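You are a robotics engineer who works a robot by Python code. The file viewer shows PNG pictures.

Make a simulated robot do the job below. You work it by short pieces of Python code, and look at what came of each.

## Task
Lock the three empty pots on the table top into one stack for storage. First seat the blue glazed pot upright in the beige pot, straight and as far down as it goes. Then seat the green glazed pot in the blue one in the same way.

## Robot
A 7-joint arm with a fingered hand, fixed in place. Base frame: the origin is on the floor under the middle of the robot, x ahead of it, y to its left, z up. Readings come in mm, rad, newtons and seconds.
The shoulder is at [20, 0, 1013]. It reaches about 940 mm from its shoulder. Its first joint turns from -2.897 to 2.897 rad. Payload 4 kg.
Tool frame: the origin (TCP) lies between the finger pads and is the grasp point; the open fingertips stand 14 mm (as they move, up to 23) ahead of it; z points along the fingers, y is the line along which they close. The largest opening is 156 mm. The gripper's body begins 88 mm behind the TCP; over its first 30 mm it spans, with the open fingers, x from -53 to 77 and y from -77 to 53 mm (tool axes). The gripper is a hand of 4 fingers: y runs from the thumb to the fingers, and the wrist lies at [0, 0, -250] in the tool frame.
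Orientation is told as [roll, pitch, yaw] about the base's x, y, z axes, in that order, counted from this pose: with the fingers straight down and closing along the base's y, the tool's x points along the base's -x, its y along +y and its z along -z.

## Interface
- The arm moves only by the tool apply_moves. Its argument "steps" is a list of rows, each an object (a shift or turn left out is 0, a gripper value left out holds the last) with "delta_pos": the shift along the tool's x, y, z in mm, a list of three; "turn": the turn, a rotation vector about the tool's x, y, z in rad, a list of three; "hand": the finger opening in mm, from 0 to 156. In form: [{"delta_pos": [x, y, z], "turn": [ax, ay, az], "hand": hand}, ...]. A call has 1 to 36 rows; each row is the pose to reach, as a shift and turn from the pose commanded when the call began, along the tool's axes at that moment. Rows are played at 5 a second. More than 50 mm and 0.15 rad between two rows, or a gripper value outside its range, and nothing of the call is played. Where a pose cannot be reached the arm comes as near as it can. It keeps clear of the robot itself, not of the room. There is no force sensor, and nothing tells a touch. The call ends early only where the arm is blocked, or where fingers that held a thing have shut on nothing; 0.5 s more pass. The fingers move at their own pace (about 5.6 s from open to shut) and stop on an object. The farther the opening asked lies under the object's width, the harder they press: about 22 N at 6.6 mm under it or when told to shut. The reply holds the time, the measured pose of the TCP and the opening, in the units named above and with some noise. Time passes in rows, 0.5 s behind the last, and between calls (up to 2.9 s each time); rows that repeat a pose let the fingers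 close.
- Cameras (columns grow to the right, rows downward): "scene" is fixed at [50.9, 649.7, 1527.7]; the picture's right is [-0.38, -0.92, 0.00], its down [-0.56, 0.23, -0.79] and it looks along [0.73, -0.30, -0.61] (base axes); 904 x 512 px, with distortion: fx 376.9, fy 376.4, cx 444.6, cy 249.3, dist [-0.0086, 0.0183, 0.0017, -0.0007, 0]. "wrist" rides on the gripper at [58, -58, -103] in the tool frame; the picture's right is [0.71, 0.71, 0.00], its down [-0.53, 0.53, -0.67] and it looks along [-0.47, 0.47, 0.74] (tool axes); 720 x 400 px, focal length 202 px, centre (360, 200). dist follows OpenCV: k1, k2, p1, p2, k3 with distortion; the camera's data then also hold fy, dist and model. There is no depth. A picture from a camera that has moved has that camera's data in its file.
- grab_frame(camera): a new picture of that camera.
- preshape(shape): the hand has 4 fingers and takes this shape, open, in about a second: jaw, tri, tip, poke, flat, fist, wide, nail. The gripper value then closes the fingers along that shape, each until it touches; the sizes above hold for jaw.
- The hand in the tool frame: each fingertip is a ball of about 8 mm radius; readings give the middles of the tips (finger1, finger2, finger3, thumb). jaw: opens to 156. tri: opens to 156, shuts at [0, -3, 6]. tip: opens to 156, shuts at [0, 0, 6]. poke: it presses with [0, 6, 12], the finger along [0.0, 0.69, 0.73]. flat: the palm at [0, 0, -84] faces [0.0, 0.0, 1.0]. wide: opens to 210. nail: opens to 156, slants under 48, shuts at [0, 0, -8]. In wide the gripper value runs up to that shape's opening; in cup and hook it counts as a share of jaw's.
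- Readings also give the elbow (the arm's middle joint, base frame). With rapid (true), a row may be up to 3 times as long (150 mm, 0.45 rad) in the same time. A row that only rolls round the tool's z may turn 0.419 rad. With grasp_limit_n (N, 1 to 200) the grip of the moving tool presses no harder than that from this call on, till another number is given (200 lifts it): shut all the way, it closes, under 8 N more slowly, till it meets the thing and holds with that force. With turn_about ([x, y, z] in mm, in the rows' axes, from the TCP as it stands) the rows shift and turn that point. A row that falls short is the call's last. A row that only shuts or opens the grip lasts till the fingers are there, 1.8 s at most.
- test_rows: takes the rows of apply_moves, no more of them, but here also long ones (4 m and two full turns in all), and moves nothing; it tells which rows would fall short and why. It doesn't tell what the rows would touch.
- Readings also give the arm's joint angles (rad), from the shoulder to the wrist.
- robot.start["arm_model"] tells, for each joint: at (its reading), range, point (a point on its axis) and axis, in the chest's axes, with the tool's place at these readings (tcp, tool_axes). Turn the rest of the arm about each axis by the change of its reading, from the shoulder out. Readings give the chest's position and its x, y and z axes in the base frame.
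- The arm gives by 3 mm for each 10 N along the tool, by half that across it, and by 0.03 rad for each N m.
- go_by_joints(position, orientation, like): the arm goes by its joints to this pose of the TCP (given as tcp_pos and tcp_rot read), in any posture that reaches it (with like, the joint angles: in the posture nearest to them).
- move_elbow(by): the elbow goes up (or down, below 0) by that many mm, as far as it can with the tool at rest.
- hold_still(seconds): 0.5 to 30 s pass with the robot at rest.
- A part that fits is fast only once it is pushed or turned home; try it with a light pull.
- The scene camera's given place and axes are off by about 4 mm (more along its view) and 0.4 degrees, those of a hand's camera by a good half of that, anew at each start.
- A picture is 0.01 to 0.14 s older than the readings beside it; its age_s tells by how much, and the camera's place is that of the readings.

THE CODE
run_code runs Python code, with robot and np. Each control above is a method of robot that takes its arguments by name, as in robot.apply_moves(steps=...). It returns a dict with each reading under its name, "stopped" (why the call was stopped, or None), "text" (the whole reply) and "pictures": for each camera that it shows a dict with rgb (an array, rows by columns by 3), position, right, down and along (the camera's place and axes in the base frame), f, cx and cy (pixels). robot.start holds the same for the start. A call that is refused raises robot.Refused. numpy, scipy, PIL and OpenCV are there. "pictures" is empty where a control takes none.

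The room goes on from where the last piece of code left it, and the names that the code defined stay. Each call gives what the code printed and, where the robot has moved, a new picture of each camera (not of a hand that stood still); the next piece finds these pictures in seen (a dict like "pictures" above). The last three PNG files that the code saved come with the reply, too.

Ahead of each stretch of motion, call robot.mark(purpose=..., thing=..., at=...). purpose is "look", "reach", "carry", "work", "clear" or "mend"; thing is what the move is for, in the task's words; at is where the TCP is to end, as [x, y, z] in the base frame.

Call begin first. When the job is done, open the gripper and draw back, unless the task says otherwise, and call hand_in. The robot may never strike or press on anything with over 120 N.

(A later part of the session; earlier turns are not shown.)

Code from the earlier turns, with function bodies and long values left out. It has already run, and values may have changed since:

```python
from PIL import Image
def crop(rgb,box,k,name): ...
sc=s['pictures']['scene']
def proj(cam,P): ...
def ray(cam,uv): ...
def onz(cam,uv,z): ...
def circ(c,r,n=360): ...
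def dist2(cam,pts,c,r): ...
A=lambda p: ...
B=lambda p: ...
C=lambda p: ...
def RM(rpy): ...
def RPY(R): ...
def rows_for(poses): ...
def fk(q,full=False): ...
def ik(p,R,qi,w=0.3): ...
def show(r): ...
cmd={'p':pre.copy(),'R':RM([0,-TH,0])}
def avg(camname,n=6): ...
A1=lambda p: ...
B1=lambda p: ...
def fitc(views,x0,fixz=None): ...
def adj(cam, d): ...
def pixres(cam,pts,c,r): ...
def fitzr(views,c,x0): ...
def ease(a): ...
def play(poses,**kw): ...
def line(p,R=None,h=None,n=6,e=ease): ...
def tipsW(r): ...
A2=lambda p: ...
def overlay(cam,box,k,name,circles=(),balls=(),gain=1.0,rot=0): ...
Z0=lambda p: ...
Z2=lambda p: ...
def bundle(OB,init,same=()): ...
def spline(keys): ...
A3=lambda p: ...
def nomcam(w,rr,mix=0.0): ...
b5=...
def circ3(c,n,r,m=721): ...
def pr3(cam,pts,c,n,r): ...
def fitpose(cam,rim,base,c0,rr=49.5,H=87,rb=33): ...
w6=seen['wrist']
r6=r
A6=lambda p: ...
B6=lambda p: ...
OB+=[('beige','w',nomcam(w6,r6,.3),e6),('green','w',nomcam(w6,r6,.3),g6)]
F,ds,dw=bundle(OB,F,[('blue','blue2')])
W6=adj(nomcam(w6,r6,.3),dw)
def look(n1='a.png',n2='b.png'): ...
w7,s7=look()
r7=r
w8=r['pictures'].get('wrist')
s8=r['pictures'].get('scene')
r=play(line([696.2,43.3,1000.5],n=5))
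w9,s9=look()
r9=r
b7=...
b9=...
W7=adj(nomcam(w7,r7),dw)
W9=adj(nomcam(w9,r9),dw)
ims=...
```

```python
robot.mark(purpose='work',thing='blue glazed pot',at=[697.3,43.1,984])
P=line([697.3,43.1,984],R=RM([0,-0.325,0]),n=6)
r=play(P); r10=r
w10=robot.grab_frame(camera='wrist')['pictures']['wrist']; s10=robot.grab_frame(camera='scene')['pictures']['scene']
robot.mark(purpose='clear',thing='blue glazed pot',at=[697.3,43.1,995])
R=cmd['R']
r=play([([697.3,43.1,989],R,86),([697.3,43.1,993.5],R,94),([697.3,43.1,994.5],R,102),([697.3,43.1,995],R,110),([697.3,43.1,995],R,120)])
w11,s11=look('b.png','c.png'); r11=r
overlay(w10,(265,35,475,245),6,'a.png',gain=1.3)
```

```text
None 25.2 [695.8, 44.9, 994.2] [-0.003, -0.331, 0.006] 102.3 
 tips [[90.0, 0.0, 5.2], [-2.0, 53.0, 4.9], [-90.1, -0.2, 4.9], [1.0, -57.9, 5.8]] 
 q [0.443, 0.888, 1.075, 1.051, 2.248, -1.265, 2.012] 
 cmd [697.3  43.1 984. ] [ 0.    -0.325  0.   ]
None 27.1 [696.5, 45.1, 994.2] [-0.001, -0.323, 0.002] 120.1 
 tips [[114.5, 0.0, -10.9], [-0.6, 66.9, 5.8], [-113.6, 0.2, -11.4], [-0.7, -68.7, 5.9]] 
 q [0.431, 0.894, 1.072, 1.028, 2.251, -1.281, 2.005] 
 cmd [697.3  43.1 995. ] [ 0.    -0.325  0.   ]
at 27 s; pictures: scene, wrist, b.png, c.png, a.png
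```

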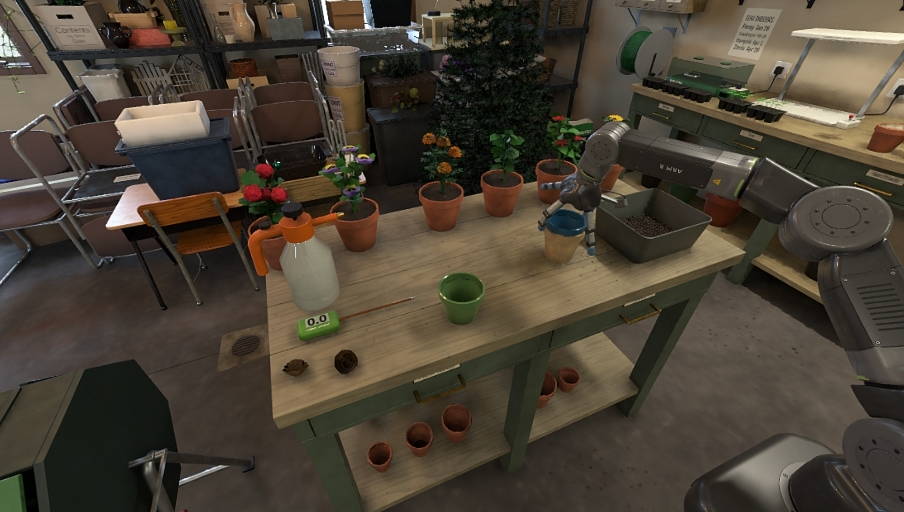

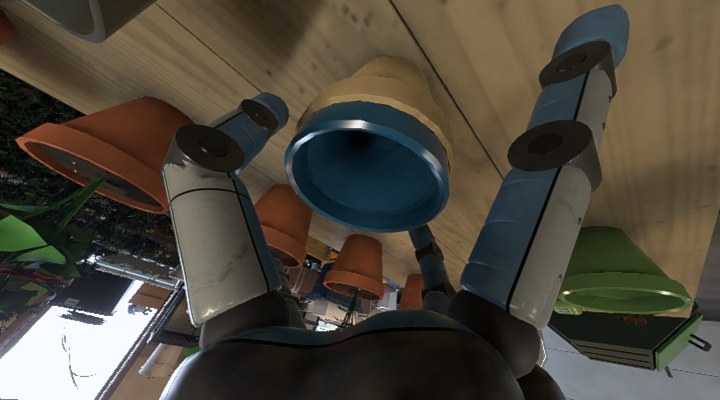

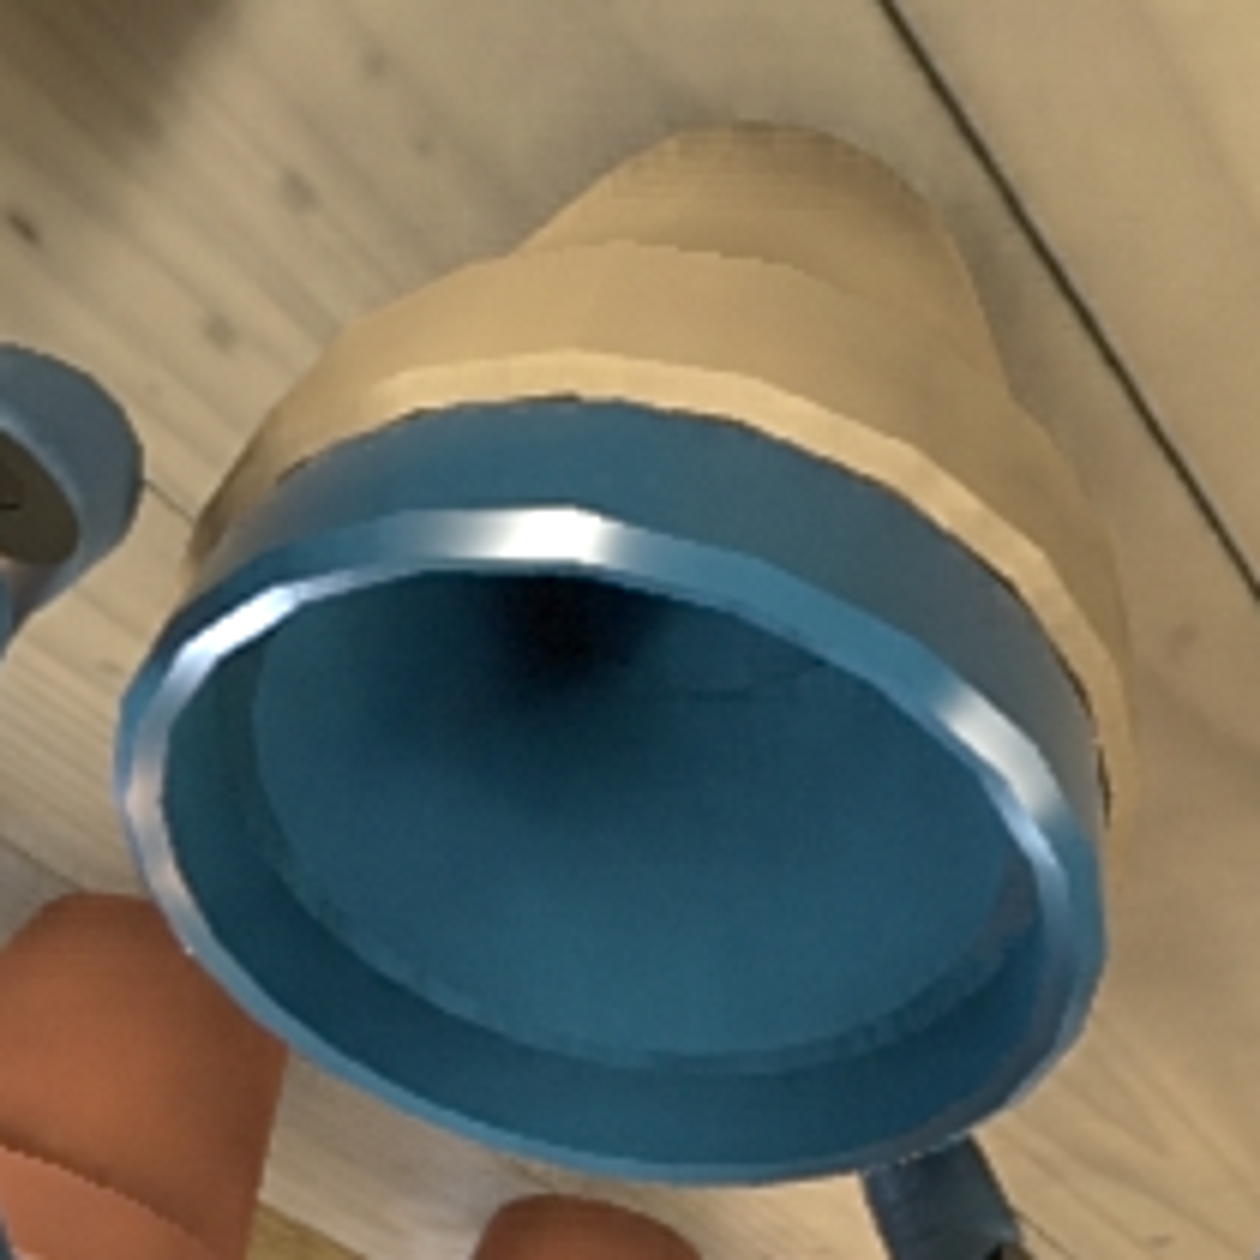

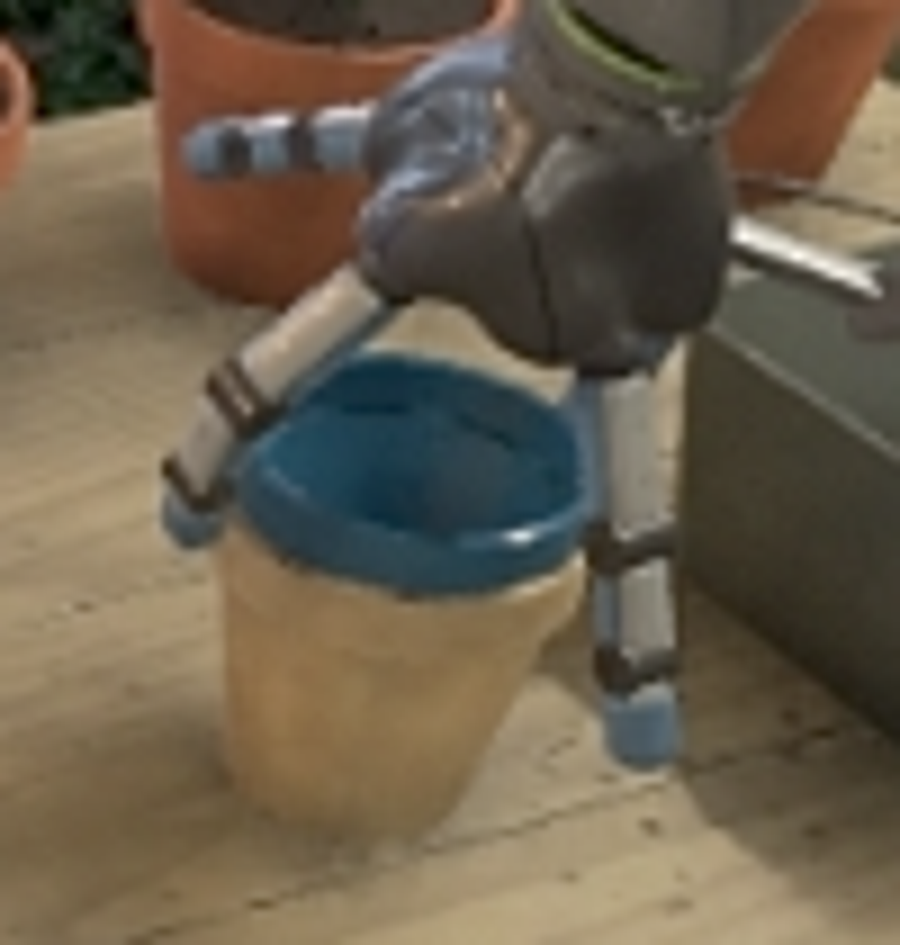

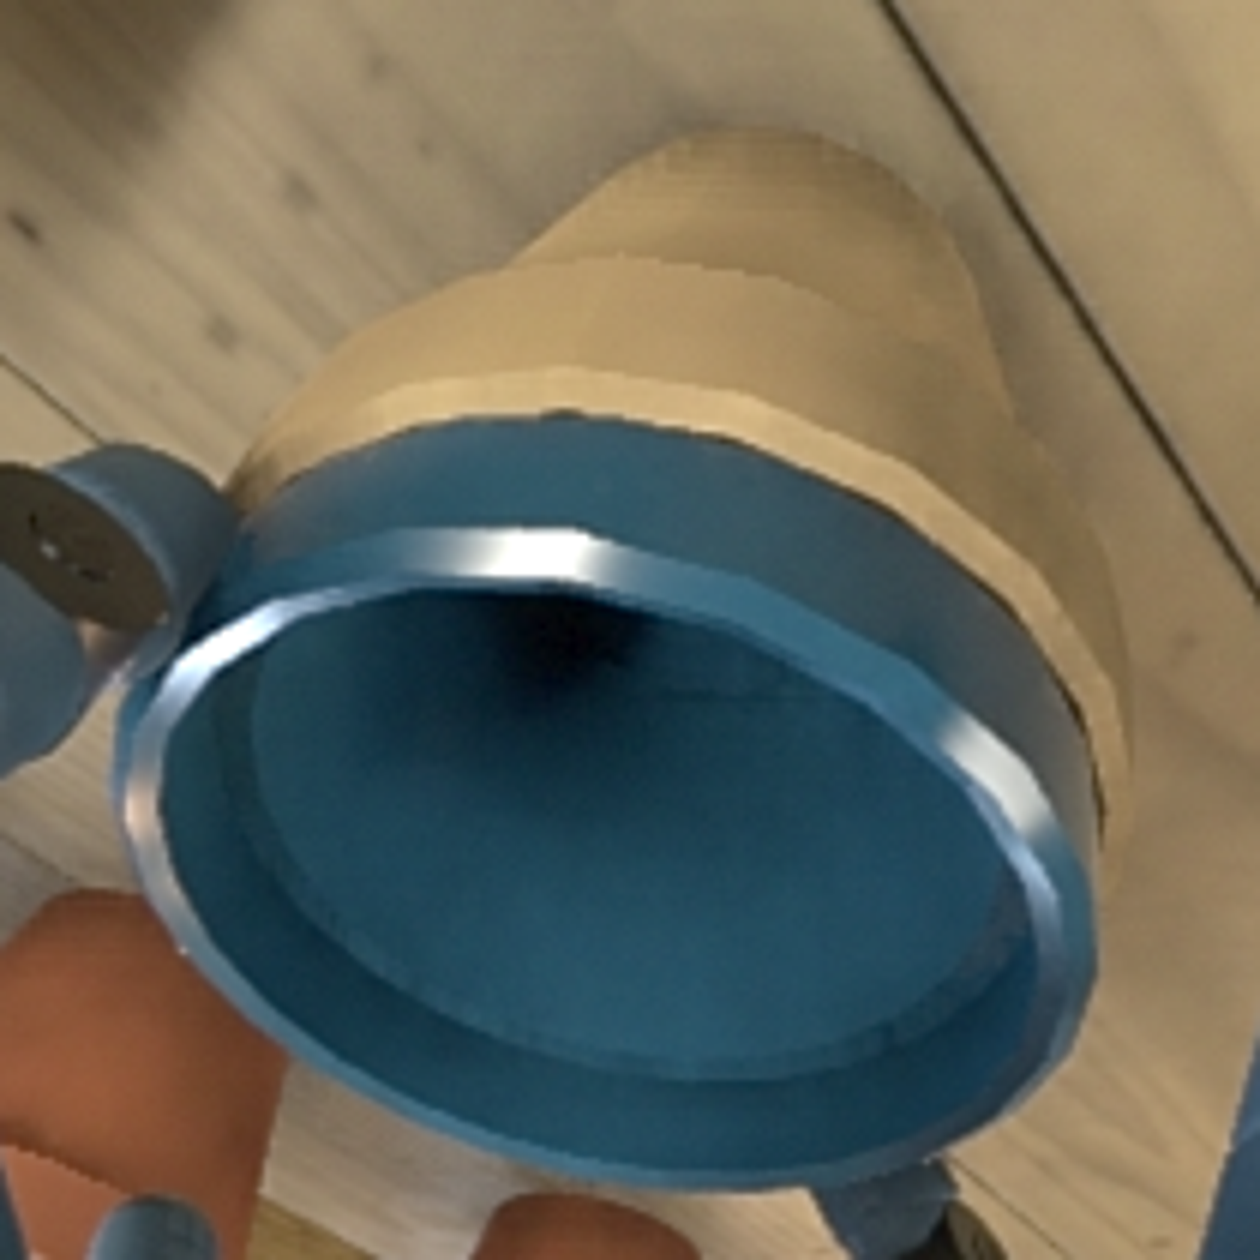

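```python
e_in=A6([(300,478),(327,435),(395,362),(505,313),(638,292),(780,310),(905,372),(1000,457),(1062,555),(1080,660)])
e_br=A6([(272,490),(312,415),(385,342),(502,291),(638,272),(785,291),(915,355),(1015,443),(1080,548),(1100,660)])
e_ou=A6([(250,480),(290,392),(360,315),(490,255),(645,233),(800,256),(935,322),(1042,420),(1112,535),(1130,660)])
for nm,p in(('inner',e_in),('crest',e_br),('outer',e_ou)):
    for z in (978.5,980.4): print(nm,z,np.linalg.norm(onz(W6,p,z)[:,:2]-[695.3,42.1],axis=1).round(1))
b11=A6([(141,780),(180,665),(275,596),(420,545),(545,535),(725,574),(885,655),(1018,772),(1072,920),(1050,1037),(962,1120),(840,1166),(710,1177),(540,1157),(410,1113),(285,1035),(198,945),(162,880)])
W11=adj(nomcam(w11,r11,.3),dw)
print('released',fitpose(W11,b11,None,[695,42,996]))
cb=A6([(290,478),(420,414),(570,398),(730,421),(880,487),(1000,582),(1080,700)])
eo=A6([(265,468),(400,376),(575,349),(745,373),(905,440),(1035,548),(1115,675)])
print('collar',np.linalg.norm(onz(W11,cb,980.4)[:,:2]-[695.3,42.1],axis=1).round(1))
print('beige outer',np.linalg.norm(onz(W11,eo,978.5)[:,:2]-[695.3,42.1],axis=1).round(1))
print('beige outer',np.linalg.norm(onz(W11,eo,980.4)[:,:2]-[695.3,42.1],axis=1).round(1))
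sa=avg('scene',6)
overlay(adj(sa,ds),(535,200,595,270),16,'a.png',circles=[[695.3,42.1,996,49.4]],gain=1.4)
```

```text
inner 978.5 [49.8 49.2 49.2 48.7 49.  49.5 49.3 49.3 49.7 49.8]
inner 980.4 [49.6 49.3 49.7 49.5 49.9 50.5 50.2 50.  50.1 49.8]
crest 978.5 [52.4 51.6 51.3 50.7 50.8 51.2 51.  51.1 51.5 51.9]
crest 980.4 [52.1 51.7 51.7 51.5 51.7 52.2 51.9 51.8 51.9 51.8]
outer 978.5 [55.2 54.8 54.7 54.1 54.2 54.5 54.4 54.3 54.7 55. ]
outer 980.4 [54.7 54.7 55.  54.8 55.1 55.4 55.2 54.9 55.  54.9]
released (array([695.52 ,  43.57 , 996.914,  -0.035,  -0.019]), np.float64(0.43))
collar [50.6 51.1 51.3 51.7 51.6 51.8 52.2]
beige outer [52.2 53.8 54.3 54.7 55.  55.  55.2]
beige outer [52.5 54.5 55.3 55.7 55.9 55.7 55.6]
at 27 s; pictures: a.png
```

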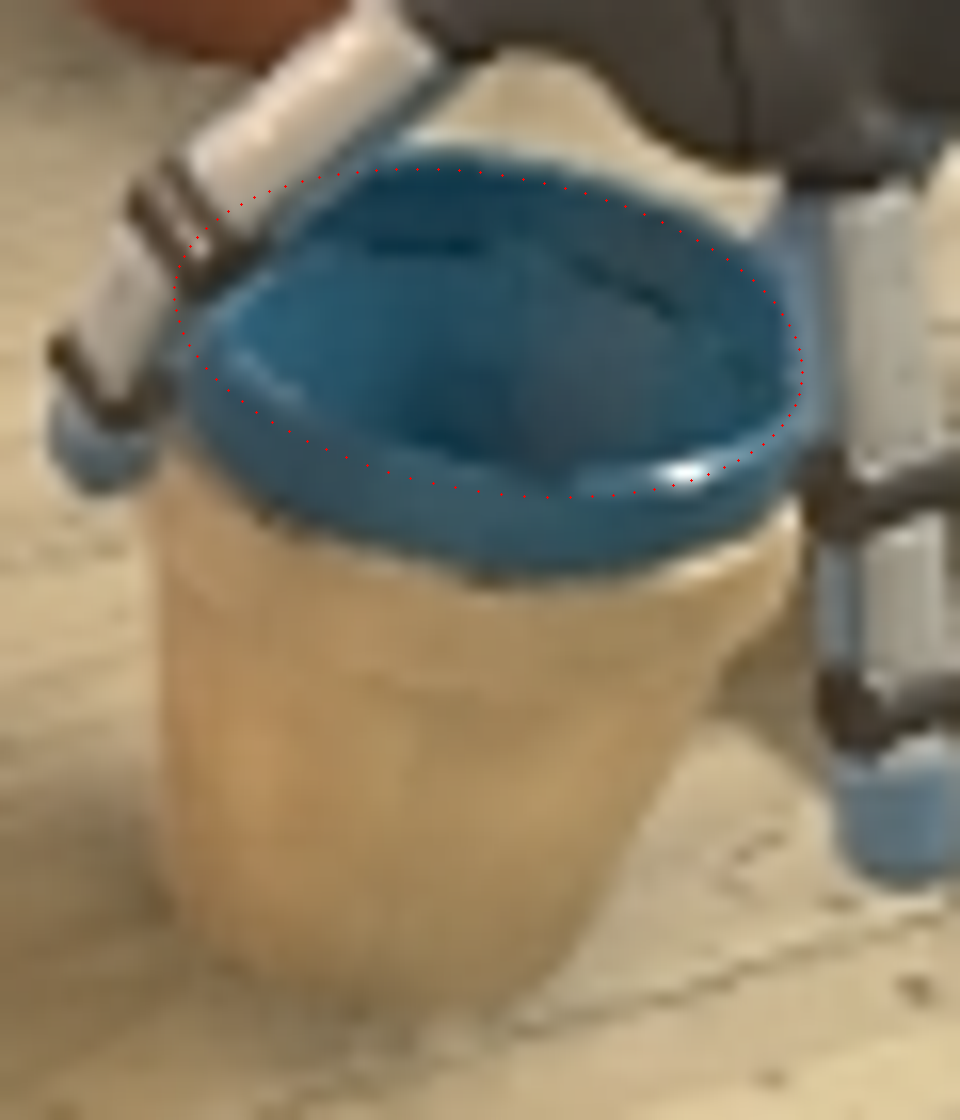

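```python
OG=[0,-0.335,0.45]
robot.mark(purpose='reach',thing='green glazed pot',at=[599,382.6,966])
P=spline([(3,[692,47,1030],[0,-0.328,0.01],None),(6,[668,115,1048],[0,-0.335,0.11],None),(11,[610,320,1042],[0,-0.335,0.38],None),(15,[597,381.5,1008],OG,None)])
t=robot.test_rows(steps=rows_for(P)); print(t['text'])
if 'every row is in reach' in t['text']:
    r=play(P); print(tipsW(r).round(1))
    w12=robot.grab_frame(camera='wrist')['pictures']['wrist']; r12=r; W12=adj(nomcam(w12,r12,.3),dw); g=F['green']
    overlay(W12,(285,45,445,205),8,'a.png',circles=[g,[*g[:2],877.5,33]],gain=1.3)
```

```text
every row is in reach
fingertips at the last pose, as now bent (base frame): [[497.0, 333.0, 981.0], [570.0, 443.0, 1002.0], [691.0, 427.0, 1056.0], [629.0, 320.0, 1002.0]]
Traceback (most recent call last):
  File "code32", line 7, in <module>
    r=play(P); print(tipsW(r).round(1))
  File "code11", line 6, in play
    r=robot.apply_moves(steps=rows_for(poses),**kw)
Refused: row 9 steps farther than a row can; nothing moved
at 27 s; pictures: scene, wrist
```

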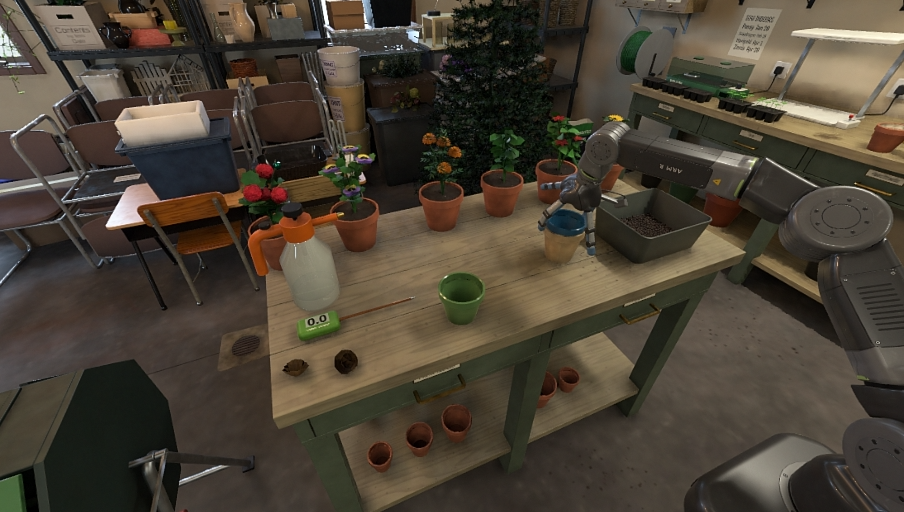

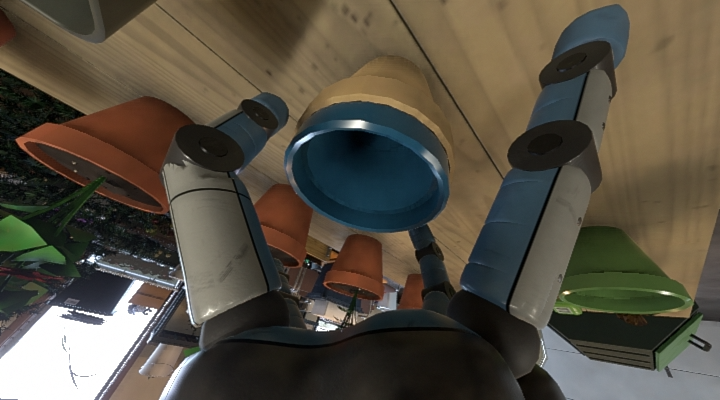

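```python
def steps(P): return np.linalg.norm(np.diff([cmd['p']]+[p for p,_,_ in P],axis=0),axis=1).round()
P=spline([(3,[692,47,1030],[0,-0.328,0.01],None),(6,[668,115,1048],[0,-0.335,0.11],None),(12,[610,320,1042],[0,-0.335,0.38],None),(16,[597,381.5,1008],OG,None)])
print(steps(P))
r=play(P); print(tipsW(r).round(1))
w12=robot.grab_frame(camera='wrist')['pictures']['wrist']; r12=r; W12=adj(nomcam(w12,r12,.3),dw); g=F['green']
overlay(W12,(285,45,445,205),8,'a.png',circles=[g,[*g[:2],877.5,33]],gain=1.3)
s12=avg('scene',4)
overlay(adj(s12,ds),(535,200,595,270),14,'b.png',gain=1.2)
```

```text
[ 7. 15. 13. 16. 29. 31. 32. 38. 41. 40. 35. 27. 23. 23. 19.  8.]
None 30.8 [597.2, 381.6, 1007.8] [0.0, -0.336, 0.449] 120.0 
 tips [[114.7, -0.4, -10.9], [-0.6, 66.9, 5.8], [-114.6, 0.0, -11.5], [0.2, -68.4, 6.0]] 
 q [-0.145, 0.941, 1.107, 0.913, 2.171, -1.349, 2.068] 
 cmd [ 597.   381.5 1008. ] [-0.    -0.335  0.45 ]
[[ 496.6  332.7  980.3]
 [ 570.4  442.9 1002.5]
 [ 691.3  426.9 1056.4]
 [ 628.5  320.8 1002.1]]
at 31 s; pictures: scene, wrist, a.png, b.png
```

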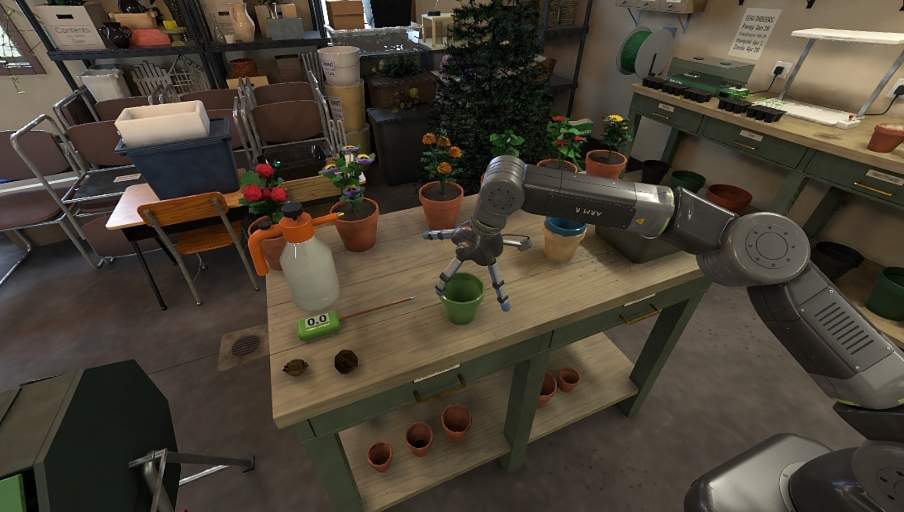

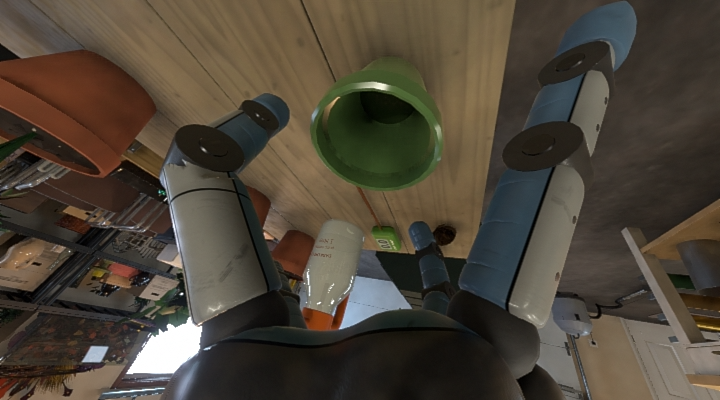

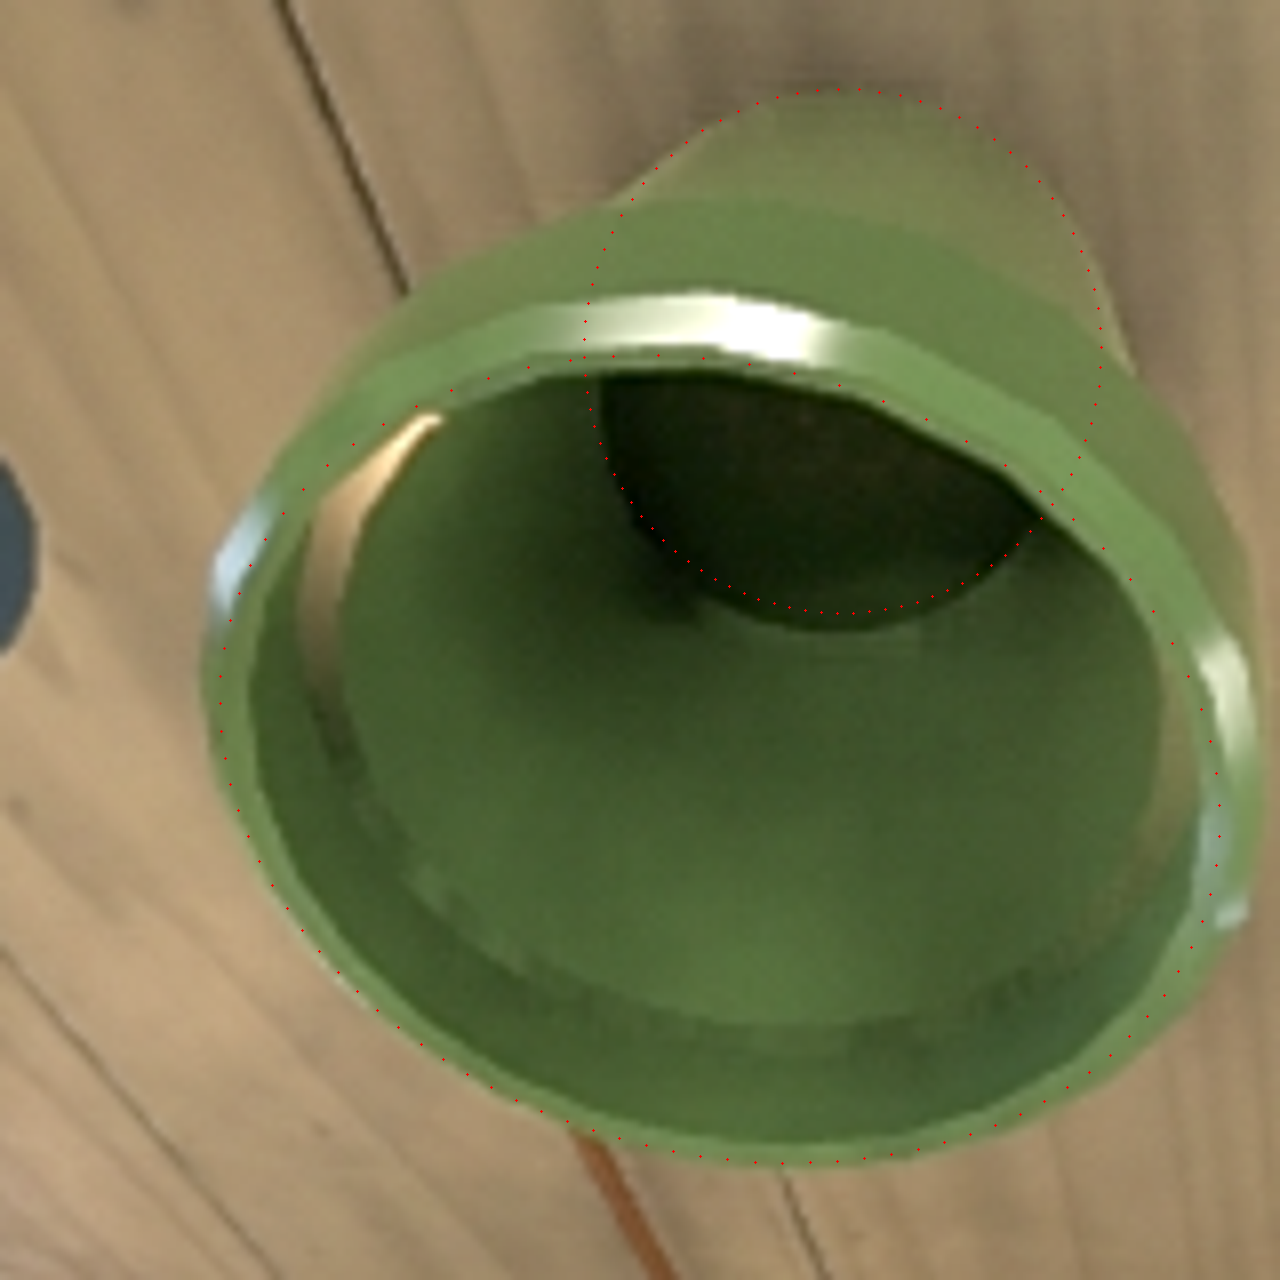

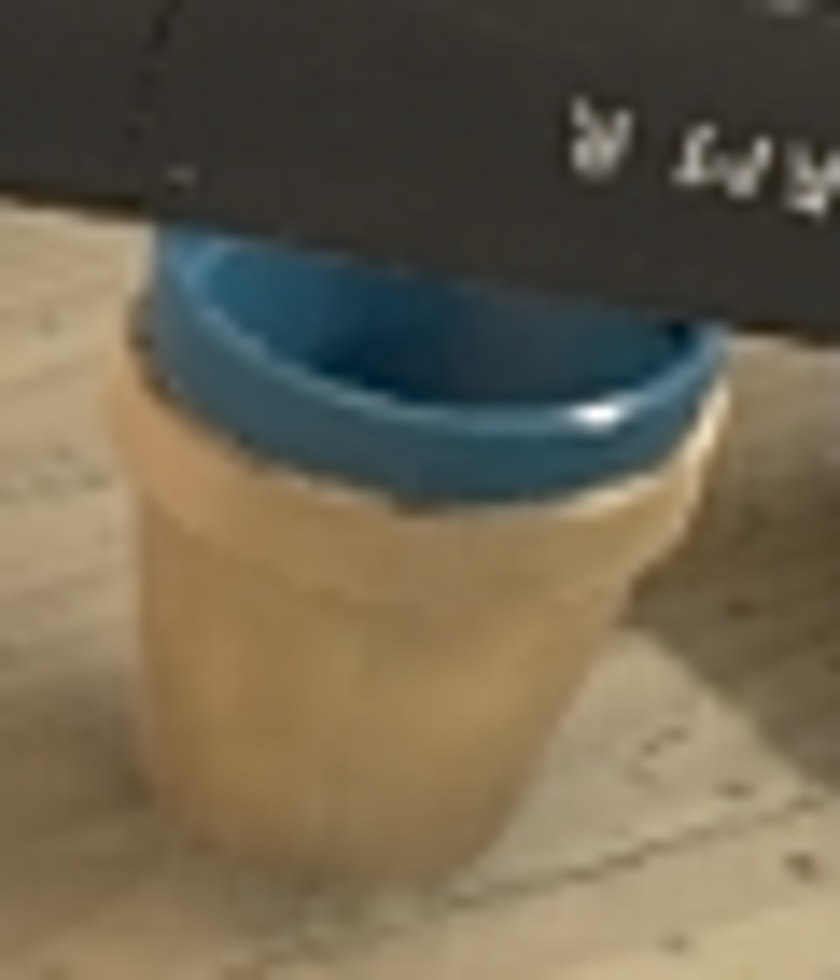

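```python
A12=lambda p:np.array(p)/8+[285,45]
g12=A12([(224,690),(250,555),(370,410),(530,345),(700,331),(875,366),(1030,450),(1150,565),(1215,700),(1228,850),(1175,985),(1080,1078),(940,1140),(790,1157),(620,1133),(470,1070),(340,968),(255,830)])
OB+=[('green','w',nomcam(w12,r12,.3),g12)]
F,ds,dw=bundle(OB,F,[('blue','blue2')])
F2,_,_=bundle(OB,F,[('blue','blue2'),('blue2','green')])
W12=adj(nomcam(w12,r12,.3),dw); g=F['green']
for z in(964.5,966,967.5): print(fitc([(W12,g12,1)],g,z))
print('collar',fitzr([(W12,A12([(410,295),(540,225),(700,197),(860,215),(1000,272),(1130,372),(1245,550)])),(adj(nomcam(w6,r6,.3),dw),B6([(100,520),(200,472),(350,439),(560,422),(750,434),(900,460),(1030,510)]))],g,[950,50]))
```

```text
ds [ 0.9305 -1.0867  4.2418  0.0074 -0.0002  0.0102] dw [-2.1671 -3.1708 -3.5039 -0.0066 -0.0018 -0.0004] rms 0.7506460723772294
blue [544.5 -25.5 964.5  49.3] [0.7 0.6 0.6 0.2]
beige [694.7  41.7 980.5  52.3] [0.6 0.6 0.5 0.3]
green [599.5 381.8 966.4  48.8] [0.5 0.9 0.8 0.3]
blue2 [580.3  44.4 964.5  49.4] [0.7 0.6 0.6 0.2]
ds [-0.1039 -0.8419  1.0542  0.007  -0.0007  0.0083] dw [-1.9697 -2.9877 -2.8223 -0.0062 -0.0031 -0.0021] rms 0.776082829432109
blue [544.6 -25.5 964.8  49.1] [0.6 0.6 0.6 0.2]
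beige [695.3  42.1 980.3  52.3] [0.6 0.6 0.5 0.3]
green [600.4 383.3 964.9  49.2] [0.4 0.7 0.6 0.2]
blue2 [580.1  44.3 964.8  49.2] [0.6 0.5 0.6 0.2]
(array([600.4, 383.6, 964.5,  49.7]), np.float64(0.25))
(array([599.7, 382.3, 966. ,  49.1]), np.float64(0.24))
(array([599. , 381.1, 967.5,  48.5]), np.float64(0.24))
collar (array([950.1,  50.9]), np.float64(0.34))
at 31 s; pictures: none, as the robot has not moved
```

```python
robot.mark(purpose='reach',thing='green glazed pot',at=[597.9,382.6,965.6])
r=play(line([597.9,382.6,965.6],h=None,n=4)[:3]+[([597.9,382.6,965.6],cmd['R'],114)]); print(tipsW(r).round(1))
w13=robot.grab_frame(camera='wrist')['pictures']['wrist']; r13=r; W13=adj(nomcam(w13,r13,.3),dw)
overlay(W13,(235,70,465,270),6,'a.png',circles=[[600,382.7,965.5,49.2]],balls=tipsW(r),gain=1.3)
```

```text
None 32.3 [597.7, 382.9, 965.5] [0.0, -0.336, 0.449] 113.1 
 tips [[110.8, -0.3, -7.5], [0.0, 65.0, 6.0], [-110.6, -0.7, -7.9], [-0.7, -64.7, 6.7]] 
 q [-0.113, 0.967, 1.087, 1.009, 2.154, -1.26, 2.114] 
 cmd [597.9 382.6 965.6] [-0.    -0.335  0.45 ]
[[ 501.4  336.2  936. ]
 [ 571.3  442.3  959.8]
 [ 689.7  426.5 1009.4]
 [ 628.4  325.9  959.4]]
at 32 s; pictures: scene, wrist, a.png
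```

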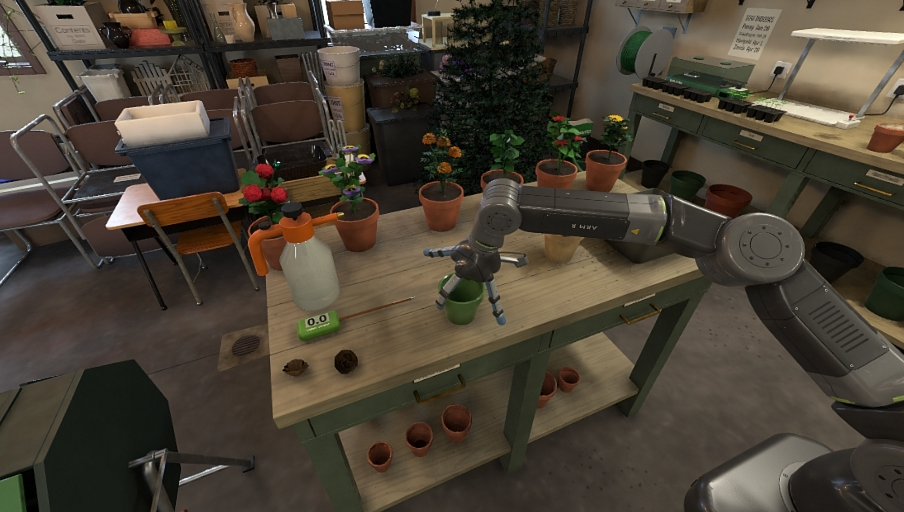

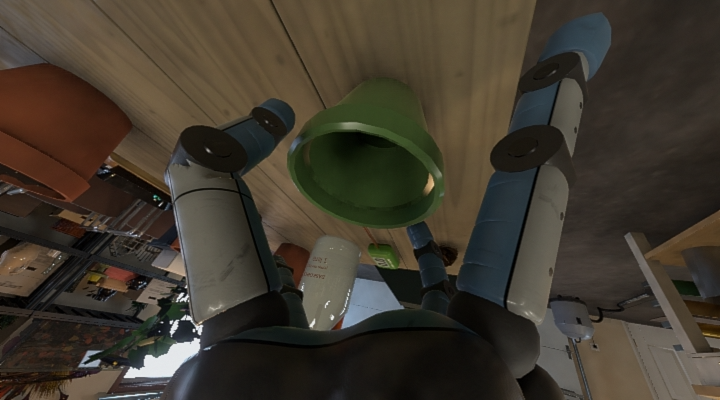

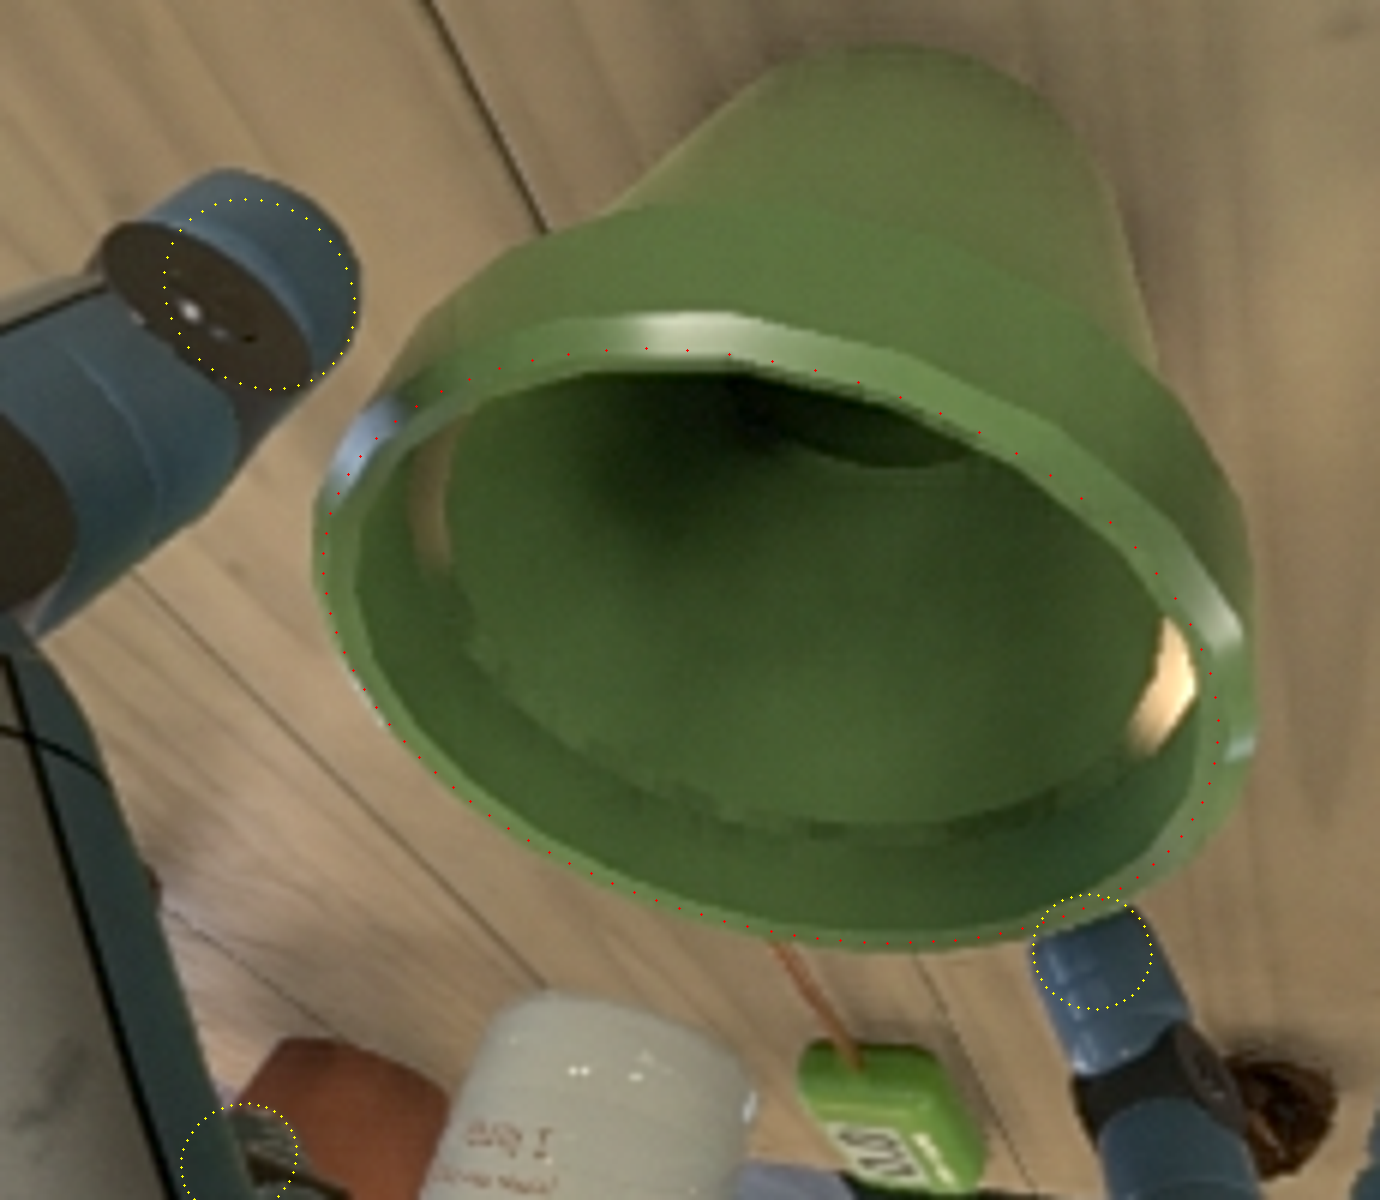

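```python
p=cmd['p'].copy(); R=cmd['R']
r=play([(p,R,86)])
OS=[0,-0.335,0.08]
P=spline([(2,[597.9,382.6,985],OG,None),(6,[603,350,1070],[0,-0.335,0.42],None),(12,[660,160,1106],[0,-0.335,0.2],None),(17,[695.5,44,1100],OS,None)])
print(steps(P)); t=robot.test_rows(steps=rows_for(P)); print(t['text'])
if 93<r['grip_width']<108 and 'every row is in reach' in t['text']:
    robot.mark(purpose='carry',thing='green glazed pot',at=[695.5,44,1012])
    r=play(P); print(tipsW(r).round(1))
    w14=robot.grab_frame(camera='wrist')['pictures']['wrist']; r14=r; W14=adj(nomcam(w14,r14,.3),dw)
    overlay(W14,(265,15,475,245),6,'a.png',circles=[[695.3,43,996.5,49.4]],gain=1.3)
    s14=avg('scene',3); overlay(adj(s14,ds),(520,150,620,275),8,'b.png',gain=1.1)
```

```text
None 34.0 [597.6, 383.2, 965.2] [0.0, -0.336, 0.449] 90.2 
 tips [[96.6, 0.0, 3.4], [0.0, 49.6, 5.8], [-96.2, -0.5, 2.7], [0.7, -56.4, 6.3]] 
 q [-0.115, 0.967, 1.087, 1.009, 2.154, -1.26, 2.114] 
 cmd [597.9 382.6 965.6] [-0.    -0.335  0.45 ]
[ 7. 13. 19. 26. 27. 20. 22. 32. 38. 40. 38. 32. 30. 32. 29. 21.  8.]
every row is in reach
fingertips at the last pose, as now bent (base frame): [[606.0, 37.0, 1066.0], [693.0, 94.0, 1094.0], [787.0, 51.0, 1129.0], [702.0, -12.0, 1094.0]]
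at 34 s; pictures: scene, wrist
```

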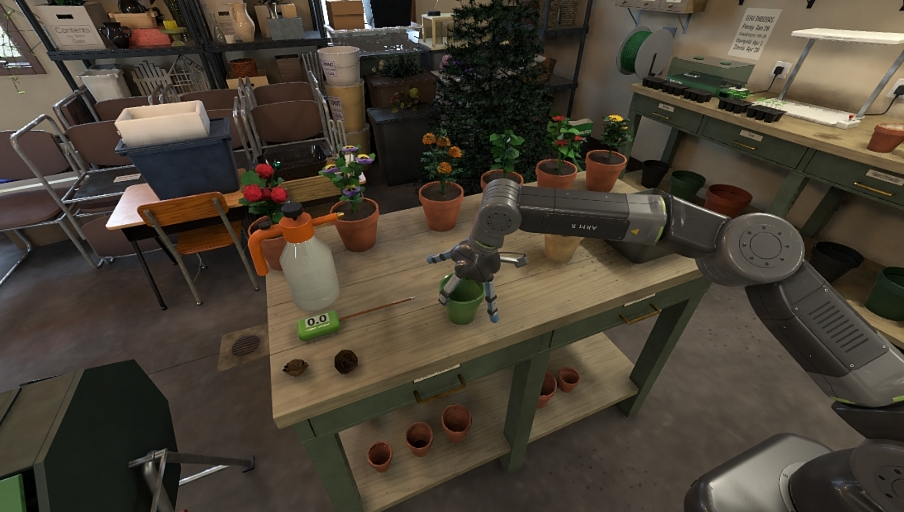

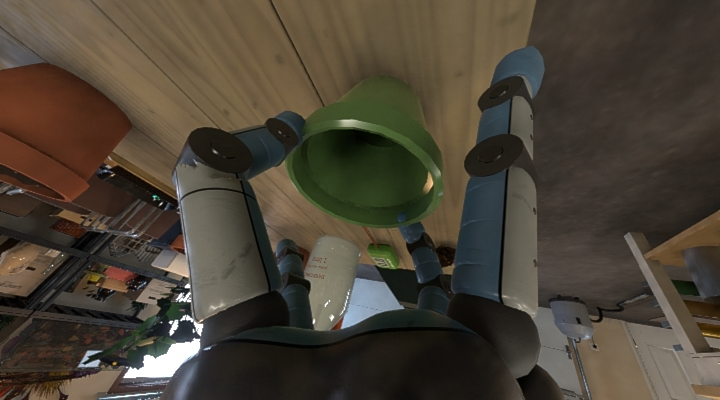

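```python
w14=robot.grab_frame(camera='wrist')['pictures']['wrist']; r14=r; W14=adj(nomcam(w14,r14,.3),dw)
overlay(W14,(235,70,465,270),6,'a.png',circles=[[600,382.7,965.5,49.2]],balls=tipsW(r),gain=1.3)
s14=avg('scene',4); overlay(adj(s14,ds),(415,235,515,335),10,'b.png',gain=1.2,balls=tipsW(r))
print(tipsW(r).round(1))
```

```text
[[516.5 344.1 930.1]
 [577.8 428.7 959.7]
 [680.4 422.6 994.4]
 [623.4 333.  959. ]]
at 34 s; pictures: a.png, b.png
```

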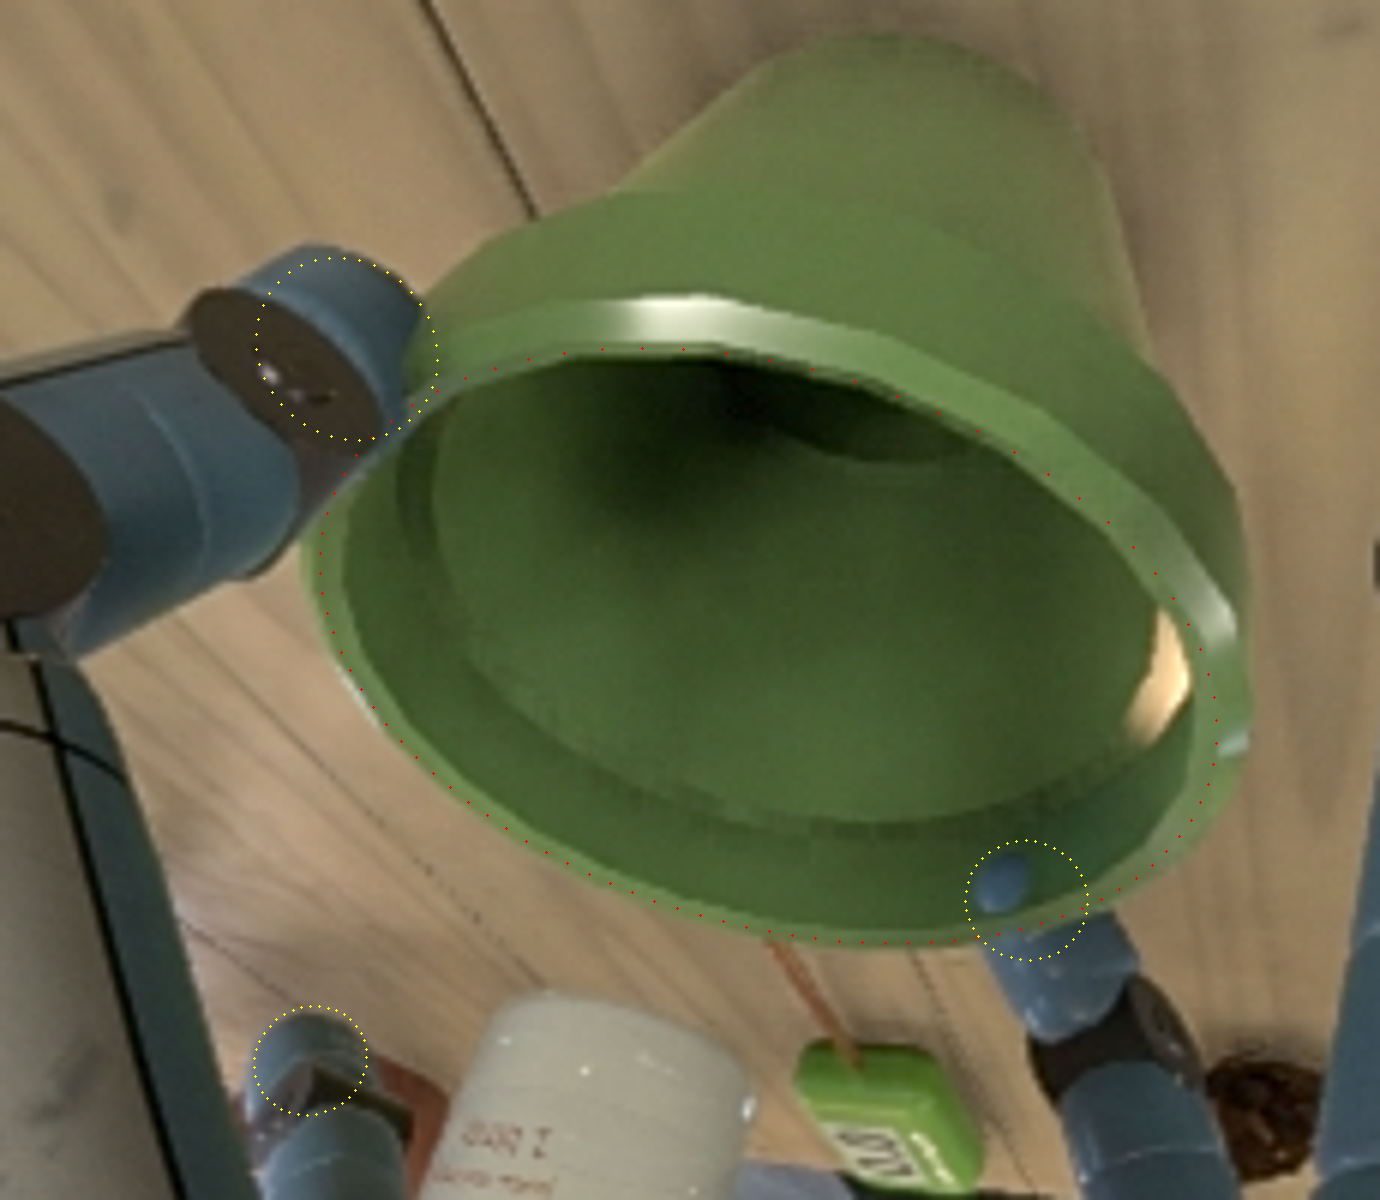

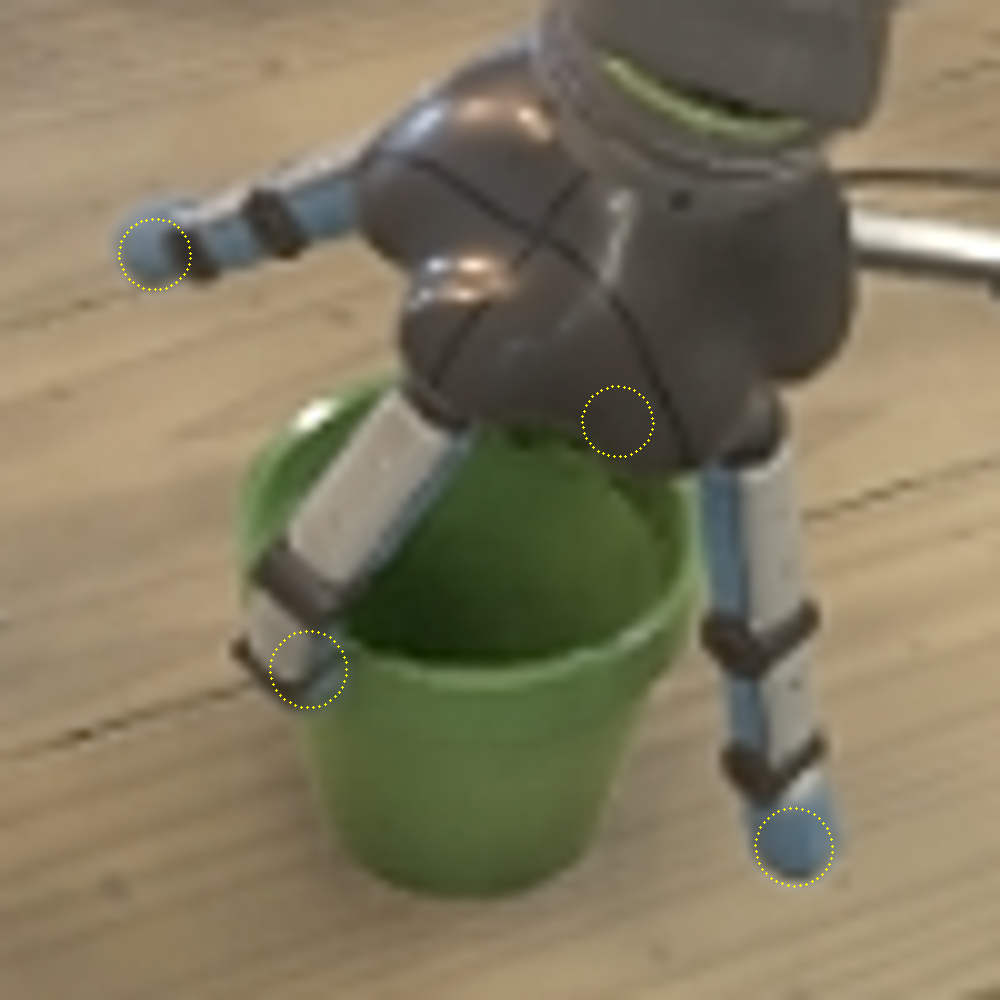

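```python
robot.mark(purpose='carry',thing='green glazed pot',at=[695.5,44,1012])
r=play(line([597.9,382.6,978],n=3,e=lambda a:a*a)); print(tipsW(r).round(1))
w15=robot.grab_frame(camera='wrist')['pictures']['wrist']; r15=r; W15=adj(nomcam(w15,r15,.3),dw)
overlay(W15,(235,70,465,270),6,'a.png',circles=[[600,382.7,978,49.2]],balls=tipsW(r),gain=1.3)
```

```text
None 35.2 [598.9, 382.3, 978.1] [0.0, -0.336, 0.449] 90.0 
 tips [[96.6, 0.0, 3.4], [0.0, 49.6, 5.8], [-96.2, -0.5, 2.7], [0.7, -56.4, 6.3]] 
 q [-0.115, 0.956, 1.094, 0.988, 2.162, -1.283, 2.098] 
 cmd [597.9 382.6 978. ] [-0.    -0.335  0.45 ]
[[ 517.8  343.2  943. ]
 [ 579.1  427.8  972.6]
 [ 681.7  421.7 1007.3]
 [ 624.7  332.1  971.9]]
at 35 s; pictures: scene, wrist, a.png
```

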